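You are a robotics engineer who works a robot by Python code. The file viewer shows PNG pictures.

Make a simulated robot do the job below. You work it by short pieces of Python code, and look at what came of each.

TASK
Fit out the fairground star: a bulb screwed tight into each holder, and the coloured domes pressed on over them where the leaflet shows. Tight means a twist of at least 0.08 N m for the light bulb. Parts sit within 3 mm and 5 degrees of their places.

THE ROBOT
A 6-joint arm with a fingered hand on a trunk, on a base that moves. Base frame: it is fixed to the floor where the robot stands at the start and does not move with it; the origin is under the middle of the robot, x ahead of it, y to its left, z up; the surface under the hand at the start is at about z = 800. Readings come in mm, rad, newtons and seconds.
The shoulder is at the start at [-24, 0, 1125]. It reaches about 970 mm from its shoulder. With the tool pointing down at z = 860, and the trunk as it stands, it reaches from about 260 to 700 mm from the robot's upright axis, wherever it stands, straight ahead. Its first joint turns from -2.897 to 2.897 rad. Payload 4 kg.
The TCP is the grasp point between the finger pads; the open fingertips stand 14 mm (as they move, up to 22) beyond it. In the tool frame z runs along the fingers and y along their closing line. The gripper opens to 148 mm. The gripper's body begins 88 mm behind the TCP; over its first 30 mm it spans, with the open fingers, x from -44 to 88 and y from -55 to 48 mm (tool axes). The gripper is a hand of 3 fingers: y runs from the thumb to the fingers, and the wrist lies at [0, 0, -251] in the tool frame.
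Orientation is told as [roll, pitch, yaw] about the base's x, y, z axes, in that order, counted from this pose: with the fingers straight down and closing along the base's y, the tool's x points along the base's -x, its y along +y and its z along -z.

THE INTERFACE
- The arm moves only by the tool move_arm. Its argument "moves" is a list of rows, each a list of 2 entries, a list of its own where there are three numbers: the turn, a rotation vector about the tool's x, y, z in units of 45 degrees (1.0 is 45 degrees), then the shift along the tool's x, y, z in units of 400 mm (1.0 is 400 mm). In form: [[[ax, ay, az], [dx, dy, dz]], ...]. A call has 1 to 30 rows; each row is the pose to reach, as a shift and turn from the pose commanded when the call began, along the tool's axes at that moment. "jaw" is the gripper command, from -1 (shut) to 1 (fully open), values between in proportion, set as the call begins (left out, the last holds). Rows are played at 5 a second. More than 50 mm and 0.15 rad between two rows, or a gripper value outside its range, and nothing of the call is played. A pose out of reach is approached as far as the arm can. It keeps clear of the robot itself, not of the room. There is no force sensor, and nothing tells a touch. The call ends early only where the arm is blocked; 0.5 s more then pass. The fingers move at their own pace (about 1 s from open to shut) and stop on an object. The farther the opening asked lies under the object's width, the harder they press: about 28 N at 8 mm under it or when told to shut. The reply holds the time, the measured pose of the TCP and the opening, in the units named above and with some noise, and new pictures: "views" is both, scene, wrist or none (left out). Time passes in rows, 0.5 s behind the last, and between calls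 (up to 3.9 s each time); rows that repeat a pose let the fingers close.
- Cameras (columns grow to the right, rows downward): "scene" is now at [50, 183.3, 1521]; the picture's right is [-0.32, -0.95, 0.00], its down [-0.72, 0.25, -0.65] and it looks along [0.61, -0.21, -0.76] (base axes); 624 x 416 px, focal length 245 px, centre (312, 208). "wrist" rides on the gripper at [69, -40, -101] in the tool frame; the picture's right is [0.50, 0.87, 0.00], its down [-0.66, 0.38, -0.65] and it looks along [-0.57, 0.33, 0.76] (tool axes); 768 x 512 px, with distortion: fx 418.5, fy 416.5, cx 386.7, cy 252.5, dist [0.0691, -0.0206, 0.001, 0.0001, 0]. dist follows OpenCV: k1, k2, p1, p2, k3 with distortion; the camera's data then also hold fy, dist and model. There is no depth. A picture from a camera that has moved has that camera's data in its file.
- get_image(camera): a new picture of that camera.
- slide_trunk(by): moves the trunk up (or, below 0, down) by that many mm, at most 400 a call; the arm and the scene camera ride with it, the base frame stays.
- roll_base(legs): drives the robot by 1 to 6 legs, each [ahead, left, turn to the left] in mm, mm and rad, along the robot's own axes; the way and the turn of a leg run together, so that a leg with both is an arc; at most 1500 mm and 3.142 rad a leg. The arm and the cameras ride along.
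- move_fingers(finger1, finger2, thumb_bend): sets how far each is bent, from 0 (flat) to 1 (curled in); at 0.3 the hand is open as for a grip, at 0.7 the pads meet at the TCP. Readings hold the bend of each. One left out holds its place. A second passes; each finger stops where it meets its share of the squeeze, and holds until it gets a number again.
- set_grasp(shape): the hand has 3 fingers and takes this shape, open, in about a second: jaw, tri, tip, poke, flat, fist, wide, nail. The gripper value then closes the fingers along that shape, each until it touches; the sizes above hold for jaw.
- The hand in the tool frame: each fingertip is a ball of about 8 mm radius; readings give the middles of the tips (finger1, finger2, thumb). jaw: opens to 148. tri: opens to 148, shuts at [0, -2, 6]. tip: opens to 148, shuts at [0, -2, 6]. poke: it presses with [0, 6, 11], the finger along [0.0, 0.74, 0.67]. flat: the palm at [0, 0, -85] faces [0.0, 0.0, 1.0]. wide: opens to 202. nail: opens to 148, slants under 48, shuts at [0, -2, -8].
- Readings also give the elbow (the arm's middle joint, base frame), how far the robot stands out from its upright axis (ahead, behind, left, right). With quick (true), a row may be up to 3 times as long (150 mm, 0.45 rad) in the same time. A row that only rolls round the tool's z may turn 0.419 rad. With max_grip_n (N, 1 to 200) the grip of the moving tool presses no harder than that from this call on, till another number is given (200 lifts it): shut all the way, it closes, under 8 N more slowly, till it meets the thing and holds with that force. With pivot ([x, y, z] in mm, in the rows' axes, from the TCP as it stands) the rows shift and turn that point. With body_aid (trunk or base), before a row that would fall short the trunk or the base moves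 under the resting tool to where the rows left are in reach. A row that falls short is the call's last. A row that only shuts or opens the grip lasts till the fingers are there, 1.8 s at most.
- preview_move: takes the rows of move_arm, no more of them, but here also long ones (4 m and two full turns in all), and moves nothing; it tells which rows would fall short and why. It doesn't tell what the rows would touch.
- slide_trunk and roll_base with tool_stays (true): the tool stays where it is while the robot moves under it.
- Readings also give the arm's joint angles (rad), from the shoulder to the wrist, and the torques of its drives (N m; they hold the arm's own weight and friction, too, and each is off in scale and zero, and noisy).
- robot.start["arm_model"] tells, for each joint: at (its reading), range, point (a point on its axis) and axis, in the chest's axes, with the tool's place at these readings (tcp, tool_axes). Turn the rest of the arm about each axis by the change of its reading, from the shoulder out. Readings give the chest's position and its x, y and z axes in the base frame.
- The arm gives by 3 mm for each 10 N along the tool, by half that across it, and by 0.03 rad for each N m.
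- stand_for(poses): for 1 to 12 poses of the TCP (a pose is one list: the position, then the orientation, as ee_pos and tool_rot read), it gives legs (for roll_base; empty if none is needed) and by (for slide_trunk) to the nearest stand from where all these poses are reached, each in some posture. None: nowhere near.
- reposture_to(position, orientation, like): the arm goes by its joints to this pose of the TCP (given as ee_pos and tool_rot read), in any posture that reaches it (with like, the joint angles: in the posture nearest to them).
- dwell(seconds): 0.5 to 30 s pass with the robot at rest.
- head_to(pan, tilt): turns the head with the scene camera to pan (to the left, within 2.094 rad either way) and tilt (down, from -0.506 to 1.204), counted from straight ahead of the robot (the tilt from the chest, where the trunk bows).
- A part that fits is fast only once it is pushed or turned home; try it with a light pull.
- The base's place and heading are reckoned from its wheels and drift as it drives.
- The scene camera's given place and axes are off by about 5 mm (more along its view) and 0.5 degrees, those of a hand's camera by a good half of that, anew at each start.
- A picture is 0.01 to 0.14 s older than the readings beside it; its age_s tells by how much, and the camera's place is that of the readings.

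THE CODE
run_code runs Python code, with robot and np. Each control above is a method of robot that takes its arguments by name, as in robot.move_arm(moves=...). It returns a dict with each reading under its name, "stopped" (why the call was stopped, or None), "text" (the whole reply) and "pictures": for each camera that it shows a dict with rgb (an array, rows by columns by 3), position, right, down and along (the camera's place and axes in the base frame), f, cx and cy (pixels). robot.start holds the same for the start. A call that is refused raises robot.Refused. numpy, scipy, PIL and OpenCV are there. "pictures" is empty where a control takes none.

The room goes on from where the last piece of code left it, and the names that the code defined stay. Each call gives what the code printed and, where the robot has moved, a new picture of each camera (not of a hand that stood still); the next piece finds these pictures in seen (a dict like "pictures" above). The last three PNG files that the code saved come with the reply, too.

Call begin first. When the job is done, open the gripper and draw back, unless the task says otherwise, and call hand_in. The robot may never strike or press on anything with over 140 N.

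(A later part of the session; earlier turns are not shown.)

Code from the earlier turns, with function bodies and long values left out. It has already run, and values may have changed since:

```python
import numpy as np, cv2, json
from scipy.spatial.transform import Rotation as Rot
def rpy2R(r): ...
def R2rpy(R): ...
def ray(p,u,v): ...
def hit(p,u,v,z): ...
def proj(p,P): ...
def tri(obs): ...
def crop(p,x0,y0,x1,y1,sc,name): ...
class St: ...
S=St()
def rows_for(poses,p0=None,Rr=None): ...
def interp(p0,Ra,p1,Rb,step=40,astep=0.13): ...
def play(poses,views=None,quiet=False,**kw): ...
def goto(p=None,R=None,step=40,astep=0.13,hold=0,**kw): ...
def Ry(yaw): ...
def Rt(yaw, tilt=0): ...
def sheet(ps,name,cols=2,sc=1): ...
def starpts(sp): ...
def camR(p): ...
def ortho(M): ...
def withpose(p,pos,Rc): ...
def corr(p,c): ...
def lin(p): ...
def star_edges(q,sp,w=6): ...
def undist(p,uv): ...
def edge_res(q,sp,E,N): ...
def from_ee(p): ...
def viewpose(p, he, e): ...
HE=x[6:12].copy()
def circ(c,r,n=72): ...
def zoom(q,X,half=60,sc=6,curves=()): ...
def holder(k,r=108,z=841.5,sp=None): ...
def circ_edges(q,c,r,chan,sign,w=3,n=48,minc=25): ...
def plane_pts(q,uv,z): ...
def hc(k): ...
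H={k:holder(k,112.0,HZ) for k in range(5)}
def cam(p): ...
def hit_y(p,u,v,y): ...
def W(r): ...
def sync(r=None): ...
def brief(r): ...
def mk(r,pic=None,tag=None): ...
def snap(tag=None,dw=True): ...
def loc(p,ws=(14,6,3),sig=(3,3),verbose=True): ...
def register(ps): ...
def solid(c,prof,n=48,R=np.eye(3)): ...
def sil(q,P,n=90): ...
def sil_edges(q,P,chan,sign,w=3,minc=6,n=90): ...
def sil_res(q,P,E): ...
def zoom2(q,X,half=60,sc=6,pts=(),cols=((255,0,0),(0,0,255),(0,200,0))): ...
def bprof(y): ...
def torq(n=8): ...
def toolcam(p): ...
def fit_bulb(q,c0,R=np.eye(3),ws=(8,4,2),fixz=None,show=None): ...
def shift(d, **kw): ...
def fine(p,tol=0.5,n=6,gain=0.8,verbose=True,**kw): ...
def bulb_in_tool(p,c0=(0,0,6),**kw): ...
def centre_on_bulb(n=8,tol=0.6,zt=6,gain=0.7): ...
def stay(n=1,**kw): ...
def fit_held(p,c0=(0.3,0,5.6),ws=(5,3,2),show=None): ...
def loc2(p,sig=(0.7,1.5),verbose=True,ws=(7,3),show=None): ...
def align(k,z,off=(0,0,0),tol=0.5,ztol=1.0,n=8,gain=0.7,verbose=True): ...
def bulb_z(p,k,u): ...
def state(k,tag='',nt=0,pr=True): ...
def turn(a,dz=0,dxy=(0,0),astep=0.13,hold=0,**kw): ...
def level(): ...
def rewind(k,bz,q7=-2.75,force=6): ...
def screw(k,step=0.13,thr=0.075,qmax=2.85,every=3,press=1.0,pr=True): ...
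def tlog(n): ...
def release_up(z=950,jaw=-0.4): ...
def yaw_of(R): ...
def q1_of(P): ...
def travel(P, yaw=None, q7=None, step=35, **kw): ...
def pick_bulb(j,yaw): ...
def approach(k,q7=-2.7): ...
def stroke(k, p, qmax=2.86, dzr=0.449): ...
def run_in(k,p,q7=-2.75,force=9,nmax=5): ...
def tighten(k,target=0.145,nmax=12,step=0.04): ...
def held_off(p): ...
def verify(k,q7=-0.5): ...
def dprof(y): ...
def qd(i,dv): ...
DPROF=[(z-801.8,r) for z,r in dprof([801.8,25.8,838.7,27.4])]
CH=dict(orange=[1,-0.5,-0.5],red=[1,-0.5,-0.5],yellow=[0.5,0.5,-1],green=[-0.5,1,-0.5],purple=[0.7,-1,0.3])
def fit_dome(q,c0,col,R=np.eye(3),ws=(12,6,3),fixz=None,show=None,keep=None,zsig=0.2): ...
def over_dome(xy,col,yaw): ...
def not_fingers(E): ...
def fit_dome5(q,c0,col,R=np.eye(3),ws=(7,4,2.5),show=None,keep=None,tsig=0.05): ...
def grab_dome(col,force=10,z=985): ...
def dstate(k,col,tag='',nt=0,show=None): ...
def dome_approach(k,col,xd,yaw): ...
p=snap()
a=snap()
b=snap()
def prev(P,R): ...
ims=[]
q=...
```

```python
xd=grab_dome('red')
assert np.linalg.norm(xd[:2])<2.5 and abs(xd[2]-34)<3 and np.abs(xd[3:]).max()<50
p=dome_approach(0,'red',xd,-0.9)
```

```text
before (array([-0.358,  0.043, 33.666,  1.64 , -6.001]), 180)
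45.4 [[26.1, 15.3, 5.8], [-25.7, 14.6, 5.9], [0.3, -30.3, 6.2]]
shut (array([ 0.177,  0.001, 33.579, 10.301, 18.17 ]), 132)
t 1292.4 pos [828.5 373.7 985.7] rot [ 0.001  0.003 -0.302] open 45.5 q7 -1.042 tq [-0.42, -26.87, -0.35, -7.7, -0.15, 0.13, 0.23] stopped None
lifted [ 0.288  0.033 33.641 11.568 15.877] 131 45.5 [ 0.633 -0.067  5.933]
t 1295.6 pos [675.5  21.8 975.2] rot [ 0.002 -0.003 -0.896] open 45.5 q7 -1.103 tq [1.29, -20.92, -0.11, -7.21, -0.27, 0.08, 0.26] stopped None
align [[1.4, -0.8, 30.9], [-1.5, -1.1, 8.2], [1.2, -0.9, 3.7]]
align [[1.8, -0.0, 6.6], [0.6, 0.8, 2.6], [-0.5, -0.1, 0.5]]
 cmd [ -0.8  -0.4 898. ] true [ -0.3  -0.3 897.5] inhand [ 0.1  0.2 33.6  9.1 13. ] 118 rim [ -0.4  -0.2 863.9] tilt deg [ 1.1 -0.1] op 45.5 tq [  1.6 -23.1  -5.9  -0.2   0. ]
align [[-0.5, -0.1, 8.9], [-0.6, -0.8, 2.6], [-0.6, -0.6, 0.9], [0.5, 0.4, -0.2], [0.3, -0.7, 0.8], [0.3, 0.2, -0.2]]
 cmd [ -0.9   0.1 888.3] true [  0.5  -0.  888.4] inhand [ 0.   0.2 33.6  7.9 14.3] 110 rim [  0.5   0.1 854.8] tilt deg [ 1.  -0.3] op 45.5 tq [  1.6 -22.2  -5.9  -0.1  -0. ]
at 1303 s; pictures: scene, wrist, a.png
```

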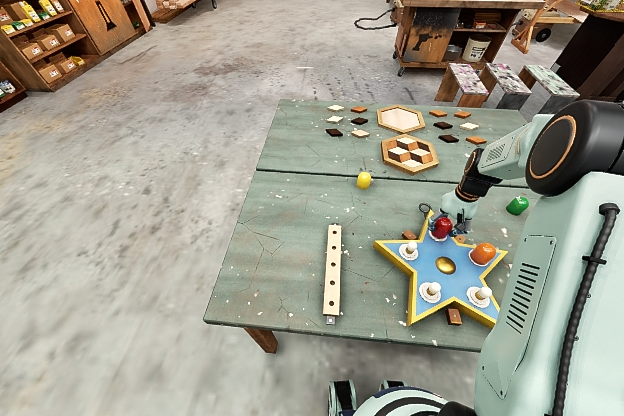

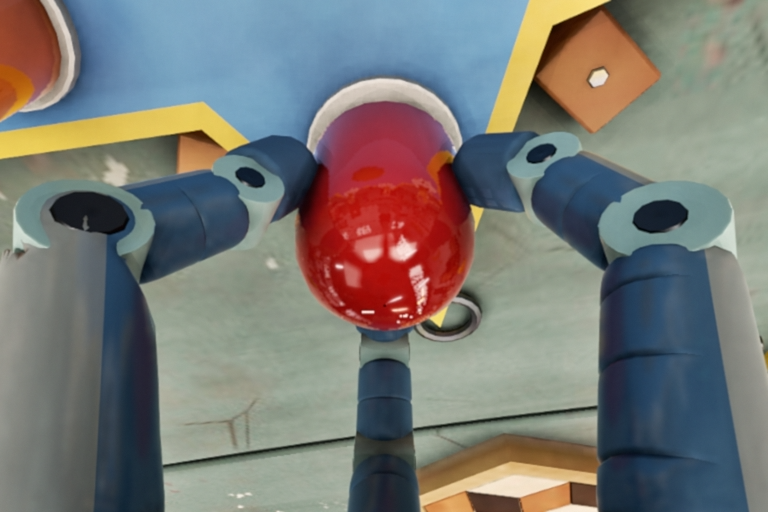

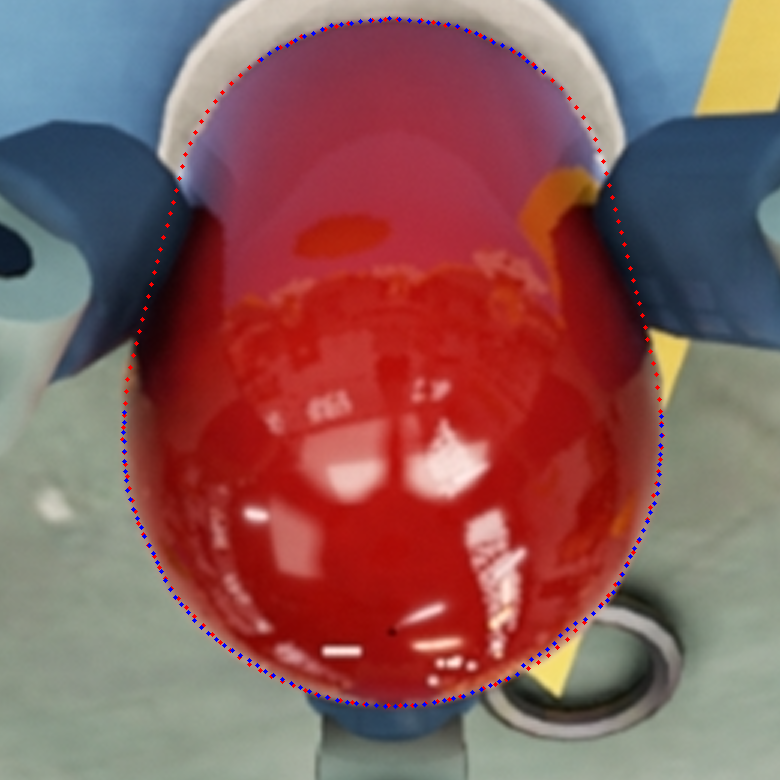

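```python
def seat(k,col,p):
    for i in range(14):
        off=p['rim'][:2]-H[k][:2]
        goto(S.p+np.r_[-0.4*off if np.linalg.norm(off)>0.6 else [0,0],-1.5],quiet=True); p=dstate(k,col,show='a.png')
        if p['true'][2]-S.p[2]>3.0: break
    if p['rim'][2]>847.2: print('NOT DOWN'); return p,False
    stay(4,jaw=-1,max_grip_n=16)
    for i in range(2):
        goto(S.p+[0,0,-1.5],quiet=True); p=dstate(k,col,'press',nt=2)
    z=p['true'][2]
    goto([S.p[0],S.p[1],z+0.8],step=2,quiet=True); p=dstate(k,col,'neutral',nt=2)
    for dz in (2,1.5,1.2):
        goto(S.p+[0,0,dz],quiet=True); p=dstate(k,col,'pull',nt=2)
        if p['rim'][2]>847: print('CAME UP'); return p,False
    goto([S.p[0],S.p[1],z-3],step=2,quiet=True); goto([S.p[0],S.p[1],z+0.5],step=2,quiet=True); p=dstate(k,col,'final',show='a.png')
    return p,True
p,ok=seat(0,'red',p)
```

```text
cmd [ -0.9   0.1 886.8] true [  0.4  -0.  887.2] inhand [ 0.   0.1 33.6 10.2 13.7] 104 rim [  0.4   0.  853.6] tilt deg [ 1.1 -0.2] op 45.5 tq [  2.  -22.3  -6.   -0.1  -0. ]
 cmd [ -0.9   0.1 885.3] true [  0.4  -0.  886. ] inhand [ 0.1  0.  33.6 13.  15.8] 110 rim [  0.3  -0.  852.4] tilt deg [ 1.3 -0.2] op 45.5 tq [  1.4 -23.   -5.8  -0.2   0. ]
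 cmd [ -0.9   0.1 883.8] true [  0.6  -0.1 883.9] inhand [ 0.2  0.1 33.5 10.3 17.2] 116 rim [  0.4   0.1 850.3] tilt deg [ 1.2 -0.3] op 45.5 tq [  1.4 -22.6  -6.3  -0.1  -0.1]
 cmd [ -0.9   0.1 882.3] true [  0.6  -0.  882.2] inhand [ 0.2  0.1 33.5 10.4 15.1] 116 rim [  0.4   0.1 848.7] tilt deg [ 1.2 -0.2] op 45.5 tq [  1.6 -22.3  -5.9  -0.2  -0.1]
 cmd [ -0.9   0.1 880.8] true [ -0.3   0.9 880. ] inhand [-0.1  0.1 33.5  9.2 10.4] 115 rim [ -0.3   0.7 846.5] tilt deg [1.1 0.2] op 45.4 tq [  1.9 -21.5  -6.   -0.1   0.2]
 cmd [ -0.8  -0.2 879.3] true [ -0.3   0.6 879.1] inhand [ 0.   0.2 33.6  8.  14.6] 109 rim [ -0.3   0.6 845.5] tilt deg [ 1.1 -0.2] op 45.4 tq [  1.4 -22.6  -5.6  -0.    0. ]
 cmd [ -0.6  -0.5 877.8] true [  0.6   0.5 878.8] inhand [ 0.1  0.2 33.4  3.3 15.5] 109 rim [  0.5   0.6 845.4] tilt deg [ 0.9 -0.4] op 45.5 tq [  1.3 -22.1  -5.8  -0.   -0.1]
 cmd [ -0.9  -0.7 876.3] true [  0.6   0.4 878.5] inhand [ 0.1  0.  33.   2.8 15. ] 110 rim [  0.4   0.4 845.4] tilt deg [ 0.9 -0.4] op 46.1 tq [  0.9 -20.1  -5.1   0.1  -0. ]
 cmd [ -0.9  -0.7 874.8] true [  0.4   0.1 878.3] inhand [ 0.2 -0.2 32.3 -0.1  0.7] 111 rim [  0.  -0. 846.] tilt deg [0.2 0.2] op 46.0 tq [  1.  -19.5  -4.    0.   -0.1]
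press cmd [ -0.9  -0.7 873.3] true [  0.1  -0.2 877.8] inhand [ 0.3  0.3 32.3  2.6 14.9] 111 rim [  0.1  -0.  845.5] tilt deg [ 0.8 -0.3] op 46.4 tq [  0.9 -17.3  -4.1  -0.1  -0.2]
press cmd [ -0.9  -0.7 871.8] true [  0.1  -0.2 877.7] inhand [ 0.3  0.2 32.2  3.1 15.1] 108 rim [  0.1  -0.  845.5] tilt deg [ 0.8 -0.3] op 46.4 tq [  1.  -16.4  -3.8  -0.1  -0.3]
neutral cmd [ -0.9  -0.7 878.5] true [  0.3  -0.4 878.6] inhand [ 0.3  0.2 33.   3.3 11.1] 107 rim [  0.1  -0.1 845.6] tilt deg [ 0.9 -0.3] op 46.3 tq [  1.3 -24.   -6.9  -0.1  -0.3]
pull cmd [ -0.9  -0.7 880.5] true [  0.2  -0.4 878.9] inhand [ 0.3  0.2 33.3  3.6 10.9] 108 rim [  0.1  -0.1 845.6] tilt deg [ 0.9 -0.3] op 46.2 tq [  1.5 -25.7  -7.6  -0.1  -0.3]
pull cmd [ -0.9  -0.7 882. ] true [  0.1  -0.4 882.8] inhand [ 0.2  0.  32.9 12.2 11.7] 116 rim [ -0.1  -0.3 849.9] tilt deg [1.2 0.1] op 45.8 tq [  1.8 -22.5  -6.   -0.1   0.1]
CAME UP
at 1316 s; pictures: scene, wrist, a.png
```

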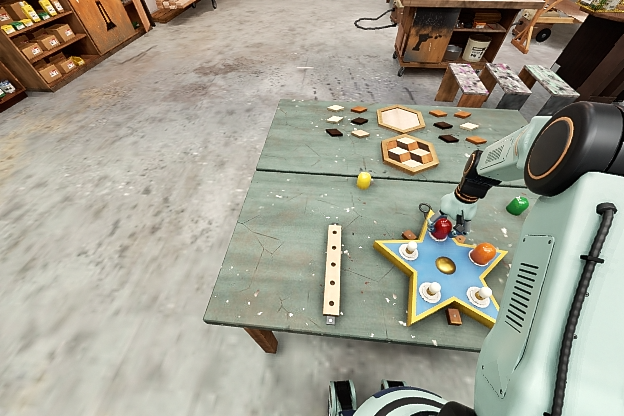

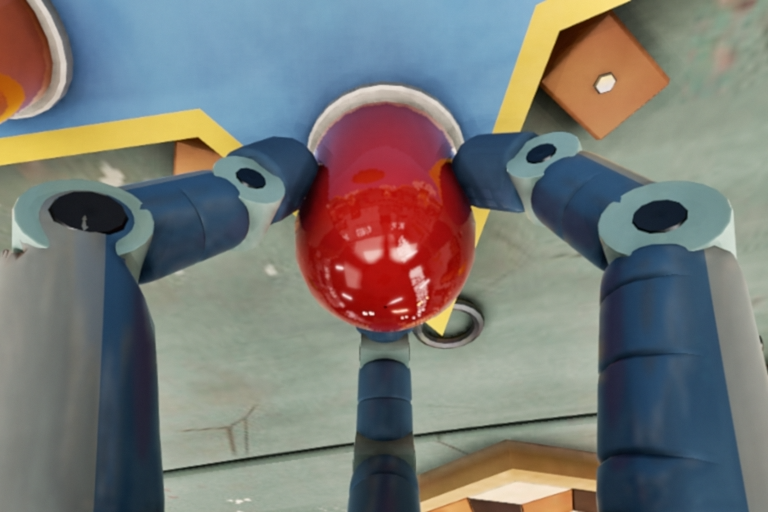

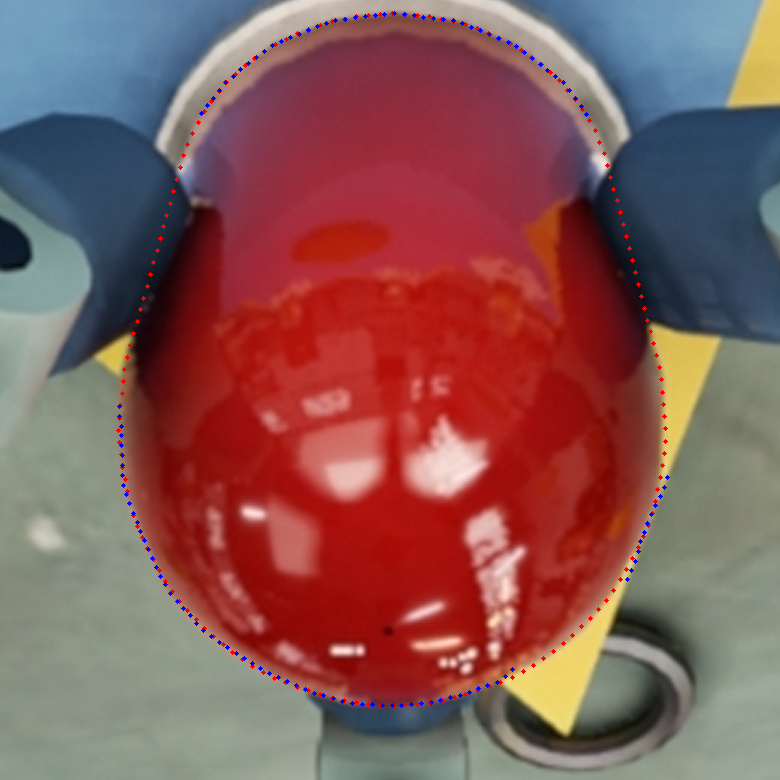

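```python
def seat(k,col,p):
    for i in range(14):
        off=p['rim'][:2]-H[k][:2]
        goto(S.p+np.r_[-0.4*off if np.linalg.norm(off)>0.6 else [0,0],-1.5],quiet=True); p=dstate(k,col,show='a.png')
        if i==0: base=np.array(S.last['joint torques'])
        if p['true'][2]-S.p[2]>3.0: break
    if p['rim'][2]>847.2: print('NOT DOWN'); return p,False
    stay(4,jaw=-1,max_grip_n=16)
    for i in range(2):
        goto(S.p+[0,0,-1.5],quiet=True); p=dstate(k,col,'press',nt=2)
    z=p['true'][2]; S.zpress=S.p[2]
    goto([S.p[0],S.p[1],z-1],step=2,quiet=True); p=dstate(k,col,'neutral',nt=2)
    for i in range(7):
        goto(S.p+[0,0,0.8],quiet=True); p=dstate(k,col,'pull',nt=3)
        if p['rim'][2]>846.6: print('CAME UP'); return p,False
        F=(base[1]-np.array(S.last['joint torques'])[1])/(np.linalg.norm(H[k][:2]-np.array(S.last['chest position'][:2]))-30)*1000
        if F>3.3: print('pull N',F); break
    goto([S.p[0],S.p[1],S.zpress+1.5],step=2,quiet=True); goto([S.p[0],S.p[1],z-0.5],step=2,quiet=True); p=dstate(k,col,'final',show='a.png')
    return p,True
p,ok=seat(0,'red',p)
```

```text
cmd [ -0.9  -0.7 880.5] true [  0.1  -0.4 881. ] inhand [ 0.1  0.1 33.  12.  11.2] 115 rim [ -0.   -0.4 848. ] tilt deg [1.2 0.1] op 45.8 tq [  1.2 -22.2  -6.   -0.1  -0.1]
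 cmd [ -0.9  -0.7 879. ] true [  0.1  -0.3 879.9] inhand [ 0.1  0.1 33.1 11.8 12.6] 112 rim [ -0.   -0.4 846.8] tilt deg [1.3 0.1] op 45.8 tq [  1.5 -22.4  -6.1  -0.1   0. ]
 cmd [ -0.9  -0.7 877.5] true [  0.1  -0.4 878.5] inhand [ 0.1  0.2 32.7  5.5  6.1] 108 rim [  0.1  -0.4 845.8] tilt deg [0.6 0.1] op 46.4 tq [  1.9 -22.   -5.6  -0.   -0. ]
 cmd [ -0.9  -0.7 876. ] true [  0.   -0.5 878.2] inhand [ 0.2  0.2 32.1 -0.9 -3.1] 106 rim [ -0.   -0.3 846.1] tilt deg [0.  0.3] op 46.5 tq [  1.1 -19.7  -5.   -0.   -0.1]
 cmd [ -0.9  -0.7 874.5] true [  0.1  -0.4 877.9] inhand [ 0.2  0.2 32.1  0.6  1.3] 109 rim [  0.1  -0.3 845.8] tilt deg [0.2 0.3] op 46.5 tq [  1.  -17.9  -4.4  -0.2  -0.1]
press cmd [ -0.9  -0.7 873. ] true [  0.1  -0.4 877.7] inhand [ 0.2  0.2 31.7 -1.7 -2.3] 109 rim [  0.   -0.3 846.1] tilt deg [-0.   0.3] op 46.5 tq [  0.9 -17.3  -4.   -0.2  -0.2]
press cmd [ -0.9  -0.7 871.5] true [  0.2  -0.5 877.5] inhand [ 0.2  0.1 31.6 -1.3 -0.1] 109 rim [  0.1  -0.3 845.9] tilt deg [0.  0.2] op 46.6 tq [  1.2 -16.3  -3.8  -0.1  -0.2]
neutral cmd [ -0.9  -0.7 876.5] true [  0.1  -0.4 878.2] inhand [  0.2   0.   31.7  -3.  -13.2] 105 rim [ -0.1  -0.3 846.5] tilt deg [-0.4  0.7] op 46.2 tq [  1.4 -20.8  -5.4  -0.2   0. ]
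pull cmd [ -0.9  -0.7 877.3] true [  0.2  -0.4 878.1] inhand [  0.2   0.   31.7  -3.  -10.8] 109 rim [ -0.   -0.4 846.3] tilt deg [-0.2  0.5] op 46.2 tq [  1.5 -21.   -5.3  -0.1  -0. ]
pull cmd [ -0.9  -0.7 878.1] true [  0.1  -0.4 879.1] inhand [ 0.1  0.1 32.4  1.2  2.6] 104 rim [ -0.   -0.4 846.7] tilt deg [0.3 0.1] op 46.2 tq [  1.5 -22.6  -6.   -0.1   0. ]
CAME UP
at 1327 s; pictures: scene, wrist, a.png
```

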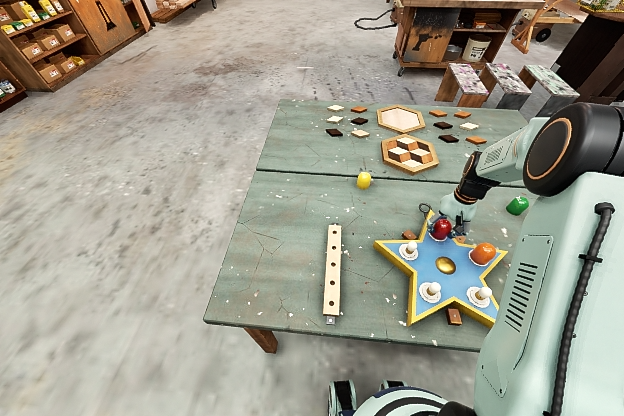

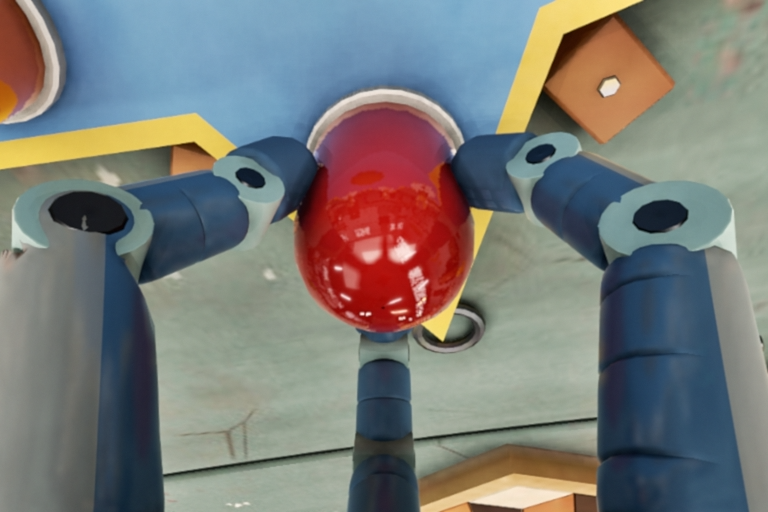

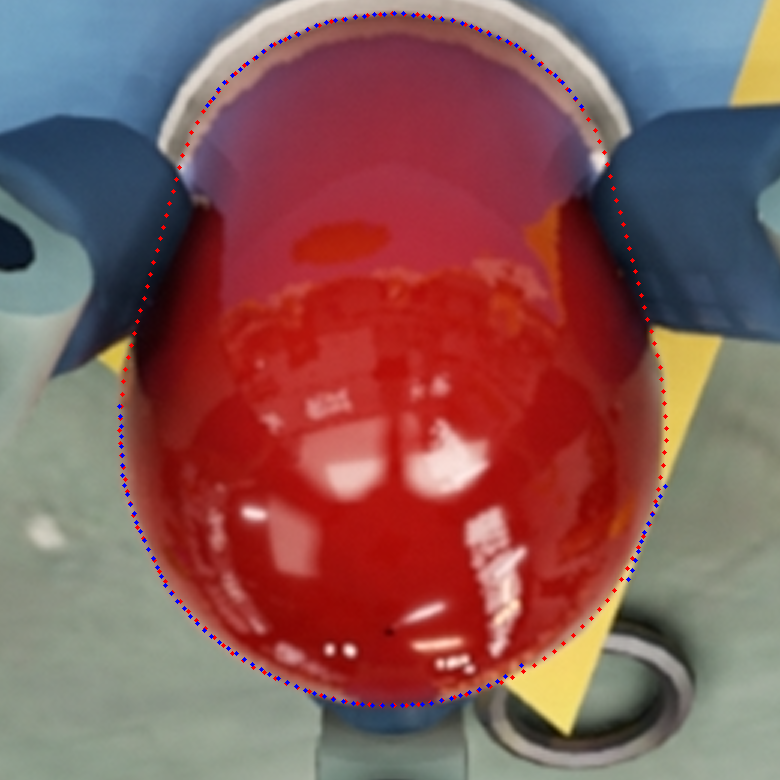

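```python
for i in range(3):
    goto(S.p+[0,0,0.8],quiet=True); p=dstate(0,'red','pull',nt=3)
    if p['t'][1]<-24.3 if 't' in p else S.last['joint torques'][1]<-24.5: break
```

```text
pull cmd [ -0.9  -0.7 878.9] true [  1.2  -0.3 879. ] inhand [ 0.2  0.1 32.9  7.1 11.9] 109 rim [  1.   -0.2 846.1] tilt deg [ 1.1 -0. ] op 46.1 tq [  1.6 -22.6  -6.1  -0.1  -0.1]
pull cmd [ -0.9  -0.7 879.7] true [  1.1  -0.3 879.9] inhand [ 0.2  0.2 32.9  6.3  9.6] 112 rim [  0.9  -0.2 847.1] tilt deg [0.9 0. ] op 46.2 tq [  1.3 -23.   -6.1  -0.1  -0. ]
pull cmd [ -0.9  -0.7 880.5] true [  0.4  -0.4 880.5] inhand [ 0.2  0.1 32.9  6.7 12. ] 112 rim [  0.3  -0.3 847.6] tilt deg [ 0.9 -0.1] op 46.3 tq [  1.5 -22.5  -6.2  -0.1   0. ]
at 1333 s; pictures: scene, wrist
```

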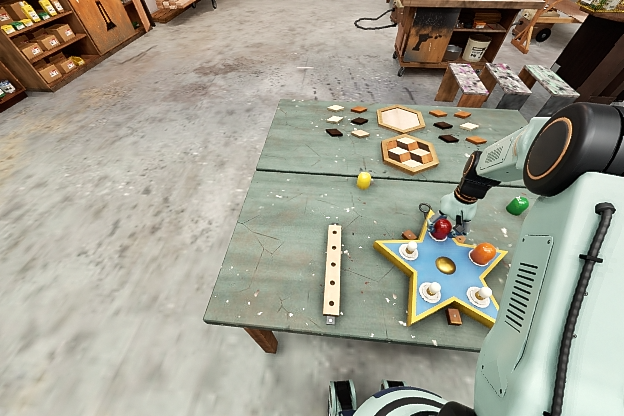

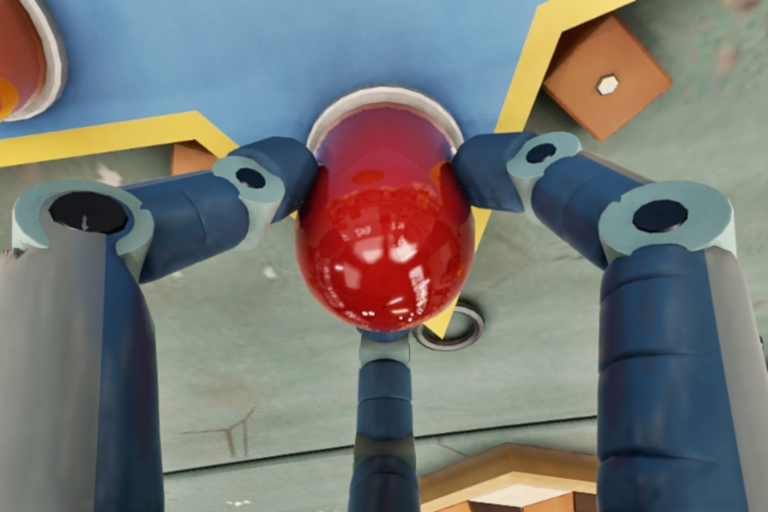

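```python
sync(); goto(S.p+[0,0,22],step=5,quiet=True); p=dstate(0,'red','up'); S.xd=p['x'].copy()
p=align(0,855+S.xd[2],S.xd,tol=0.55,ztol=1.0,n=8); p=dstate(0,'red')
for i in range(14):
    off=p['rim'][:2]-H[0][:2]
    goto(S.p+np.r_[-0.4*off if np.linalg.norm(off)>0.6 and p['rim'][2]>847 else [0,0],-1.5],quiet=True); p=dstate(0,'red',show='a.png',nt=1)
    if p['true'][2]-S.p[2]>7.0: break
```

```text
up cmd [ -0.5  -0.5 902.9] true [  0.5  -0.  902.1] inhand [ 0.1  0.2 33.   6.2 12.4] 115 rim [  0.5   0.1 869.1] tilt deg [ 0.9 -0.2] op 46.3 tq [  1.2 -21.3  -6.3  -0.2   0.2]
align [[0.6, 0.2, 14.1], [-0.4, 1.3, 4.5], [0.5, 0.3, 1.0], [-0.7, 0.3, 1.1], [0.4, -0.6, 0.9], [0.3, -0.8, -0.3], [-0.5, 0.2, 0.7]]
 cmd [ -1.5  -1.6 888.9] true [ -0.6   0.1 888.7] inhand [ 0.   0.2 33.1  8.  17.8] 108 rim [ -0.6   0.1 855.6] tilt deg [ 1.2 -0.3] op 46.2 tq [  1.9 -22.9  -6.2   0.   -0. ]
 cmd [ -1.5  -1.6 887.4] true [ -0.5   0.  887.5] inhand [-0.   0.1 33.   9.4 14.5] 110 rim [ -0.5  -0.  854.5] tilt deg [ 1.2 -0.1] op 46.2 tq [  1.3 -22.5  -5.9  -0.1   0.1]
 cmd [ -1.5  -1.6 885.9] true [  0.5   0.  885.5] inhand [ 0.1  0.1 33.1 10.8 19.2] 114 rim [  0.4   0.1 852.5] tilt deg [ 1.3 -0.3] op 46.2 tq [  1.6 -23.   -6.   -0.1   0. ]
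 cmd [ -1.5  -1.6 884.4] true [ -0.1  -0.5 884.1] inhand [ 0.2  0.2 33.   6.9 18.4] 111 rim [ -0.1  -0.4 851.1] tilt deg [ 1.2 -0.4] op 46.2 tq [  1.4 -22.1  -6.4  -0.1   0. ]
 cmd [ -1.5  -1.6 882.9] true [ -0.2  -0.5 882.4] inhand [ 0.5  0.  33.  11.4 18.2] 115 rim [ -0.6  -0.2 849.5] tilt deg [ 1.3 -0.2] op 45.9 tq [  1.8 -22.7  -6.   -0.2   0. ]
 cmd [ -1.3  -1.5 881.4] true [ -0.1  -0.5 881.4] inhand [ 0.4 -0.  33.  14.8 21.9] 114 rim [ -0.5  -0.4 848.4] tilt deg [ 1.6 -0.2] op 45.6 tq [  1.4 -22.2  -6.   -0.1   0.1]
 cmd [ -1.1  -1.3 879.9] true [ -0.   -0.6 879.3] inhand [ 0.3  0.  33.1 13.8 20.7] 107 rim [ -0.4  -0.4 846.2] tilt deg [ 1.7 -0.3] op 45.6 tq [  1.4 -22.5  -6.   -0.1   0.1]
 cmd [ -1.1  -1.3 878.4] true [ -0.2   0.4 878.4] inhand [ 0.1  0.2 32.9  3.3 14.2] 110 rim [ -0.2   0.4 845.5] tilt deg [ 0.9 -0.3] op 45.6 tq [  1.2 -21.5  -4.8  -0.1   0.2]
 cmd [ -1.1  -1.3 876.9] true [  0.1  -0.1 878.2] inhand [ 0.1  0.2 32.7  3.2 15.4] 111 rim [  0.1  -0.  845.5] tilt deg [ 0.9 -0.3] op 45.6 tq [  0.7 -20.1  -5.1  -0.    0.2]
 cmd [ -1.1  -1.3 875.4] true [  0.   -0.2 878.1] inhand [ 0.1  0.2 32.5  3.1 14.6] 111 rim [  0.1  -0.  845.6] tilt deg [ 0.8 -0.3] op 45.9 tq [  1.  -18.8  -4.2  -0.1   0. ]
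 cmd [ -1.1  -1.3 873.9] true [  0.   -0.1 877.9] inhand [ 0.1  0.2 32.4  4.4 15.4] 109 rim [  0.1  -0.1 845.5] tilt deg [ 0.8 -0.3] op 45.8 tq [  1.3 -17.4  -3.8  -0.1  -0.1]
 cmd [ -1.1  -1.3 872.4] true [  0.   -0.2 877.5] inhand [ 0.2  0.2 32.   4.2 16.6] 110 rim [  0.1  -0.  845.5] tilt deg [ 0.8 -0.3] op 46.1 tq [  0.7 -15.4  -3.   -0.1  -0.2]
 cmd [ -1.1  -1.3 870.9] true [  0.1  -0.2 877.3] inhand [ 0.2  0.2 31.7  3.6 15.5] 111 rim [  0.1  -0.  845.6] tilt deg [ 0.8 -0.3] op 46.0 tq [  1.  -13.6  -2.4  -0.1  -0.3]
 cmd [ -1.1  -1.3 869.4] true [  0.6  -0.1 877. ] inhand [ 0.4 -0.2 31.4  2.  14.2] 111 rim [  0.1  -0.1 845.6] tilt deg [ 0.6 -0.3] op 46.7 tq [  1.1 -12.7  -2.9  -0.   -0.8]
at 1350 s; pictures: scene, wrist, a.png
```

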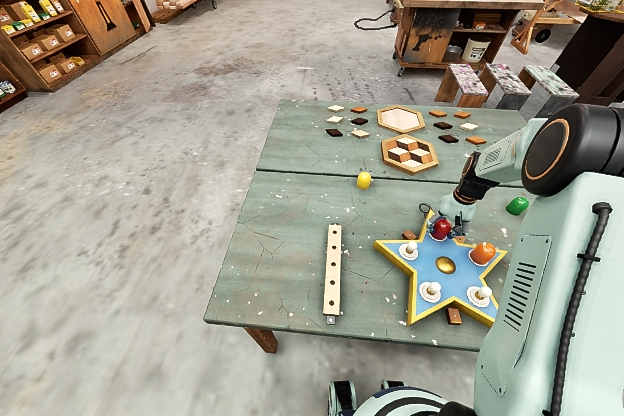

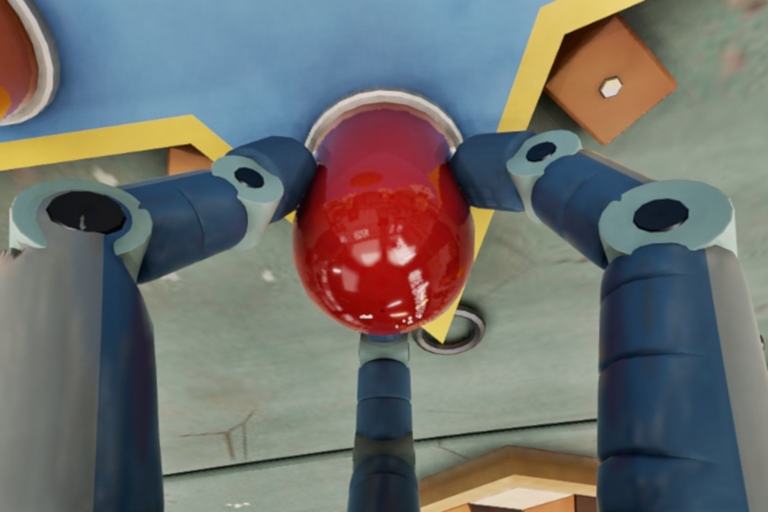

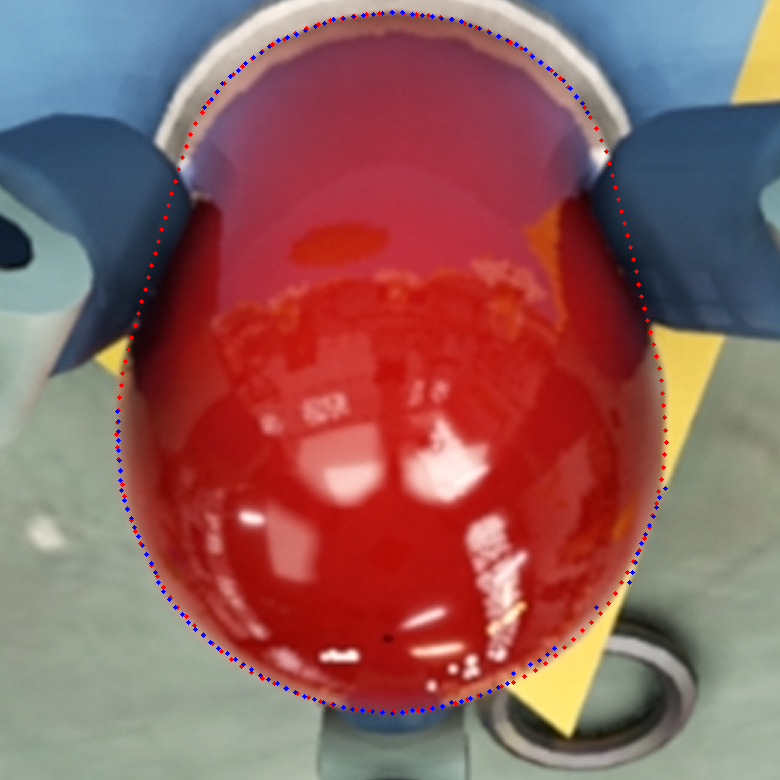

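```python
def pulltest(k,col,base,F0=2.8):
    p=dstate(k,col); z=p['true'][2]; arm=(np.linalg.norm(H[k][:2]-np.array(S.last['chest position'][:2]))-30)/1000
    goto([S.p[0],S.p[1],z-1.5],step=2,quiet=True)
    for i in range(10):
        goto(S.p+[0,0,0.7],quiet=True); t=torq(4)[0]; p=dstate(k,col,'pull')
        F=(base-t[1])/arm; print('   F %.1f'%F)
        if p['rim'][2]>847.3: print('CAME UP'); return False
        if F>F0: break
    else: return False
    goto(S.p+[0,0,-5],step=2,quiet=True); goto(S.p+[0,0,2.5],quiet=True); dstate(k,col,'final'); return True
ok=pulltest(0,'red',-22.5); print(ok)
```

```text
cmd [ -1.1  -1.3 869.4] true [  0.6  -0.1 877. ] inhand [ 0.4 -0.3 31.4  3.  13.4] 110 rim [  0.1  -0.1 845.6] tilt deg [ 0.6 -0.2] op 46.7 tq [  1.1 -12.7  -2.9  -0.   -0.8]
pull cmd [ -1.1  -1.3 876.2] true [  0.7  -0.2 877.8] inhand [ 0.5 -0.2 31.9  0.8  4.4] 112 rim [ -0.   -0.1 845.9] tilt deg [0.5 0. ] op 46.7 tq [  2.1 -19.3  -5.6  -0.4  -1. ]
   F -5.6
pull cmd [ -1.1  -1.3 876.9] true [  0.4  -0.  878. ] inhand [ 0.4 -0.2 31.9 -0.8  2.1] 109 rim [ -0.   -0.  846.1] tilt deg [0.2 0.1] op 46.8 tq [  1.7 -19.7  -4.9  -0.1  -0.3]
   F -5.1
pull cmd [ -1.1  -1.3 877.6] true [  0.4  -0.2 878.1] inhand [ 0.4 -0.1 32.3  1.5  9.3] 106 rim [ -0.   -0.  845.8] tilt deg [ 0.6 -0.2] op 46.4 tq [  2.8 -20.7  -6.   -0.5  -0.3]
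   F -2.8
pull cmd [ -1.1  -1.3 878.3] true [  0.4  -0.2 878.1] inhand [ 0.4 -0.1 32.3  1.4  9.2] 110 rim [ -0.   -0.  845.8] tilt deg [ 0.6 -0.2] op 46.4 tq [  2.3 -21.5  -5.8  -0.5  -0.3]
   F -2.6
pull cmd [ -1.1  -1.3 879. ] true [  0.4  -0.1 878.3] inhand [ 0.3 -0.1 32.2 -0.1  1.7] 109 rim [ -0.   -0.  846.1] tilt deg [0.3 0.1] op 46.4 tq [  2.1 -22.5  -5.8  -0.3   0. ]
   F -0.3
pull cmd [ -1.1  -1.3 879.7] true [  0.3  -0.3 878.5] inhand [ 0.4  0.1 32.7  1.4  9.4] 107 rim [ -0.    0.  845.8] tilt deg [ 0.6 -0.2] op 46.0 tq [  3.1 -23.8  -7.1  -0.6  -0.3]
   F 2.1
pull cmd [ -1.1  -1.3 880.4] true [  0.3  -0.2 878.6] inhand [ 0.4 -0.1 32.5 -0.1  0.9] 108 rim [ -0.1  -0.  846.1] tilt deg [0.2 0.1] op 45.9 tq [  2.1 -24.4  -7.3  -0.3  -0.1]
   F 2.9
final cmd [ -1.1  -1.3 877.9] true [  0.6  -0.4 878.2] inhand [ 0.6 -0.1 32.2 -0.1  2.6] 106 rim [  0.   -0.1 846. ] tilt deg [0.3 0. ] op 45.9 tq [  3.3 -22.4  -6.4  -0.4  -0.6]
True
at 1369 s; pictures: scene, wrist
```

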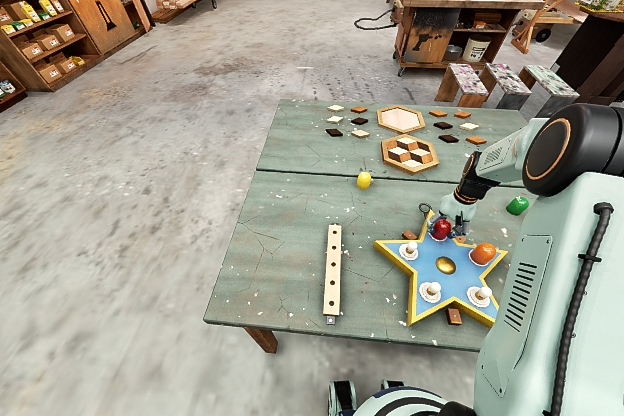

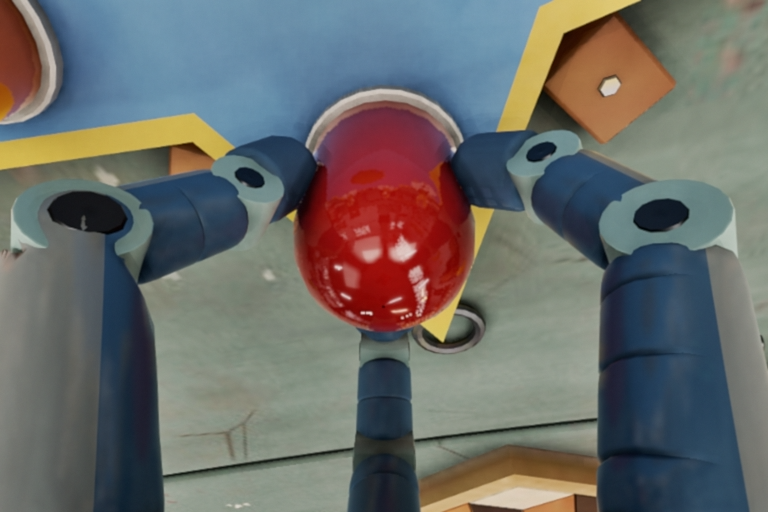

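```python
def let_go(k,col,z=980):
    stay(4,jaw=-1,max_grip_n=4); stay(4,jaw=-0.2,max_grip_n=4); stay(4,jaw=-0.03)
    p=snap(); loc2(p,verbose=False); q=viewpose(p,HE,p['e'])
    x,n=fit_dome5(q,[*H[k][:2],845.6],col,ws=(3,2.5),keep=not_fingers,show='a.png'); print('left at',(x[:3]-np.r_[H[k][:2],0]).round(2),x[3:].round(1),n)
    sync(); goto([*H[k][:2],S.p[2]+30],step=8,quiet=True); sync(); goto([S.p[0],S.p[1],z],step=15)
goto(S.p+[0.6,0.6,0],quiet=True)
let_go(0,'red')
travel([780,230,975],yaw=-0.52,jaw=1); p=snap(); q=cam(p)
print(fit_dome(q,[944,229,801.8],'yellow',fixz=801.8,ws=(12,6,3),zsig=0.05))
```

```text
left at [  0.04  -0.03 845.92] [-0.8  5.9] 110
t 1376.8 pos [676.4  23.7 981. ] rot [-0.005 -0.001 -0.897] open 70.7 q7 -1.093 tq [1.17, -20.22, 0.28, -6.92, -0.19, 0.1, 0.24] stopped None
t 1378.5 pos [781.5 228.8 973.6] rot [-0.002 -0.002 -0.524] open 146.5 q7 -1.042 tq [0.67, -24.1, 0.04, -7.64, -0.02, 0.34, 0.22] stopped None
(array([944.047, 229.261, 799.167]), 160)
at 1379 s; pictures: scene, wrist, a.png
```

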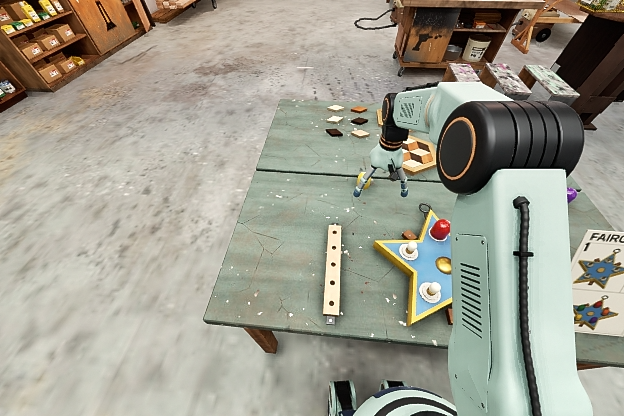

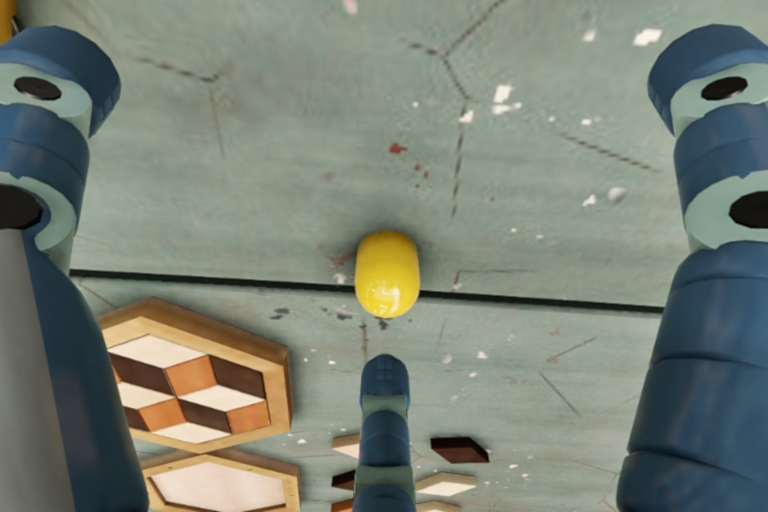

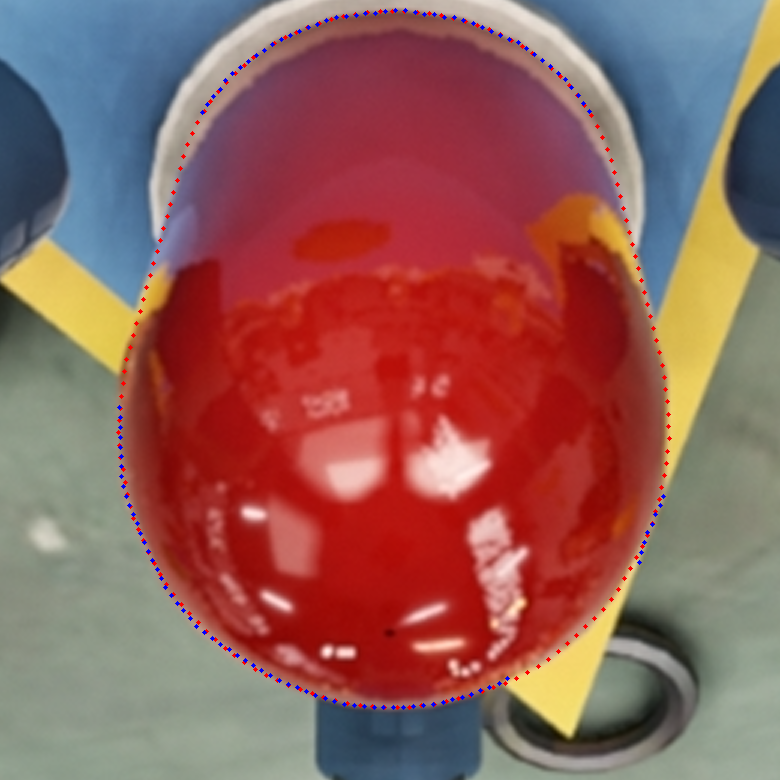

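```python
r=robot.roll_base(legs=[[45,0,0]]); S.last=r; sync(); print(r['stopped'],r['robot x, y, heading'],r['chest position'])
for t in (0.0,0.1,0.14,0.18):
    Rg=Rot.from_rotvec([0,-t,0]).as_matrix()@Ry(-0.52)
    print(t,prev([943,229,834],Rg)[:90],'|',prev([943,229,900],Rg)[:90])
```

```text
None [232.1, 228.9, 0.0] [178.7, 228.7, 1129.1]
0.0 would fall short: row 1 (row 1: the arm is stretched; short by 17.0 mm and 0.0 rad; no cle | would fall short: row 1 (row 1: the arm is stretched; short by 14.0 mm and 0.0 rad; no cle
0.1 every row is in reach
fingertips at the last pose, as now bent (base frame): [[904.0, 301. | every row is in reach
fingertips at the last pose, as now bent (base frame): [[904.0, 301.
0.14 every row is in reach
fingertips at the last pose, as now bent (base frame): [[904.0, 301. | every row is in reach
fingertips at the last pose, as now bent (base frame): [[904.0, 301.
0.18 every row is in reach
fingertips at the last pose, as now bent (base frame): [[905.0, 301. | every row is in reach
fingertips at the last pose, as now bent (base frame): [[904.0, 301.
at 1380 s; pictures: scene, wrist
```

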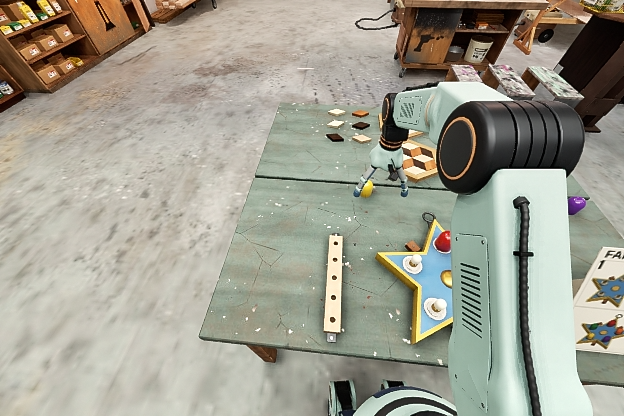

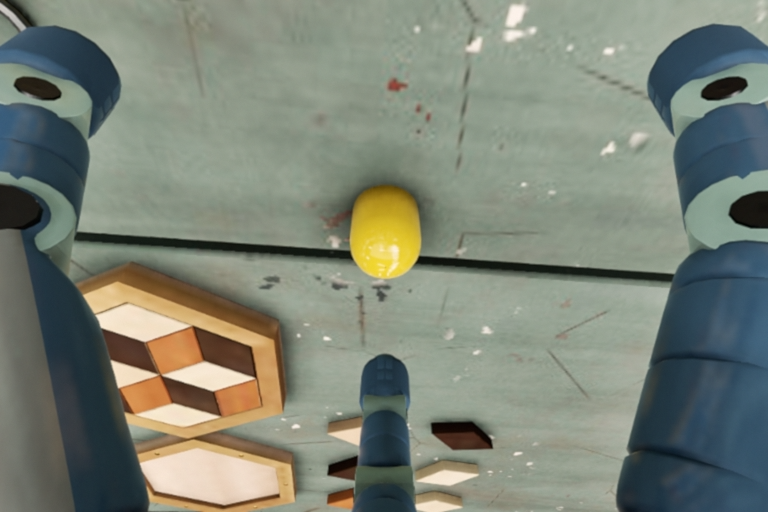

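```python
def over_dome_tilt(xy,col,Rg,hg=26.0,ztop=940):
    def tcp(c,dz=0): return np.r_[c[:2],801.8+hg+dz]-Rg@[0,0,6]
    sync(); goto([*tcp(xy)[:2],ztop],Rg,step=25,astep=0.08,jaw=-0.0,max_grip_n=10)
    sync(); goto([*tcp(xy)[:2],900],Rg,step=15,quiet=True)
    p=snap(); c,n=fit_dome(cam(p),[*xy,801.8],col,fixz=801.8,ws=(20,10,5,3)); print('seen',c,n)
    assert n>80 and np.linalg.norm(c[:2]-xy)<15
    fine([*tcp(c)[:2],888],tol=1.2,n=3)
    sync(); goto(tcp(c,1),step=7,quiet=True)
    for i in range(8):
        p=snap(dw=False); Rd=p['R'].T; want=np.array([0,0,6])+Rd@[0,0,-hg]
        c,m=fit_dome(toolcam(p),want,col,R=Rd,show='a.png'); e=p['R']@(c-want); print(e.round(2),m,p['ee'].round(1),R2rpy(p['R']).round(3),S.last['joint angles'])
        if m<70: print('poor fit'); break
        if np.linalg.norm(e[:2])<0.9 and abs(e[2])<1.3: break
        shift(e*0.7)
    S.Rd=Rd; return c
def grab_tilt(col,c,force=10,z=900):
    stay(3,jaw=-0.22,max_grip_n=5); stay(8,jaw=-1,max_grip_n=5); r=stay(4,jaw=-1,max_grip_n=force); print(r['opening'],r['fingertips'])
    p0=snap(); print('shut',fit_dome5(toolcam(p0),c,col,R=S.Rd,keep=not_fingers))
    sync(); goto(S.p+[0,0,16],step=4,quiet=True); sync(); goto([S.p[0],S.p[1],z],step=15)
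    p2=snap(); x,n=fit_dome5(toolcam(p2),c,col,R=S.Rd,keep=not_fingers,show='a.png',tsig=0.2); print('lifted',x,n,S.last['opening'],np.mean(S.last['fingertips'],0))
    return x
Rg=Rot.from_rotvec([0,-0.14,0]).as_matrix()@Ry(-0.52)
c=over_dome_tilt(np.array([942.,229]),'yellow',Rg)
```

```text
t 1381.7 pos [942.1 229.6 941.4] rot [ 0.069 -0.118 -0.526] open 79.2 q7 -1.045 tq [0.65, -27.7, -0.39, -8.02, -0.08, -0.1, 0.16] stopped None
seen [944.156 228.834 800.129] 159
fine [[-3.3, -0.0, 9.8], [-0.8, 0.4, 1.6], [-2.0, -0.3, 0.7]] err [ 0.7 -0.   1.6] [ 0.073 -0.128 -0.527]
[-2.03  0.07 -3.67] 152 [944.3 228.3 836.8] [ 0.073 -0.128 -0.527] [0.002, 1.155, 0.0, 0.709, 0.0, 0.998, -1.047]
[-0.18  1.16 -1.02] 151 [943.  228.1 833. ] [ 0.073 -0.128 -0.527] [0.003, 1.152, 0.0, 0.726, 0.0, 0.984, -1.049]
[ 0.36  0.2  -0.29] 149 [940.3 227.3 833.3] [ 0.073 -0.128 -0.527] [0.002, 1.15, 0.0, 0.731, 0.0, 0.981, -1.047]
at 1388 s; pictures: scene, wrist, a.png
```

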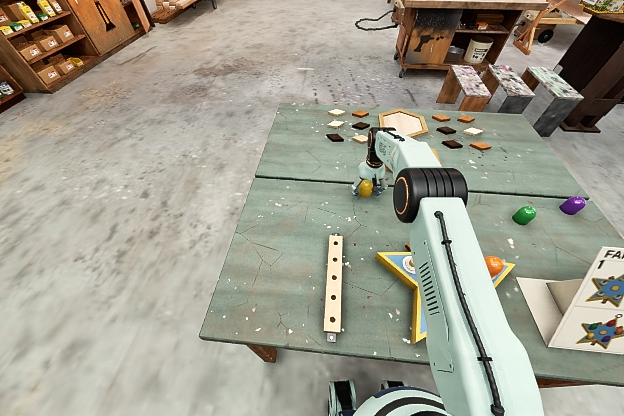

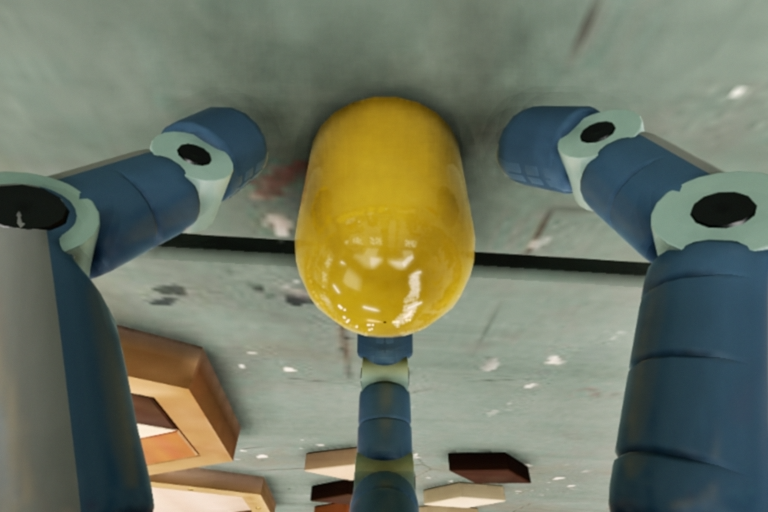

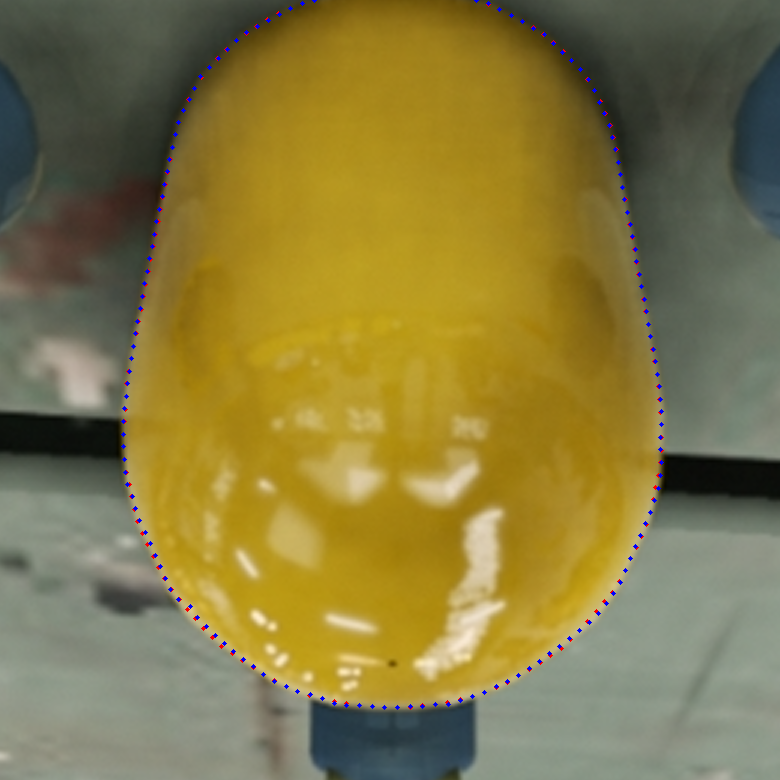

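```python
x=grab_tilt('yellow',c)
```

```text
46.6 [[27.3, 15.7, 6.2], [-26.8, 15.9, 4.7], [0.4, -30.0, 6.2]]
shut (array([  2.879,  -1.09 ,  31.611,  -9.641, -19.599]), 134)
t 1395.8 pos [944.4 230.5 900.2] rot [ 0.074 -0.128 -0.527] open 46.7 q7 -1.045 tq [0.7, -27.82, -0.16, -7.96, -0.09, -0.08, 0.19] stopped None
lifted [ 2.861 -1.114 31.893 -1.467  1.929] 131 46.7 [-0.2    0.767  5.5  ]
at 1396 s; pictures: scene, wrist, a.png
```

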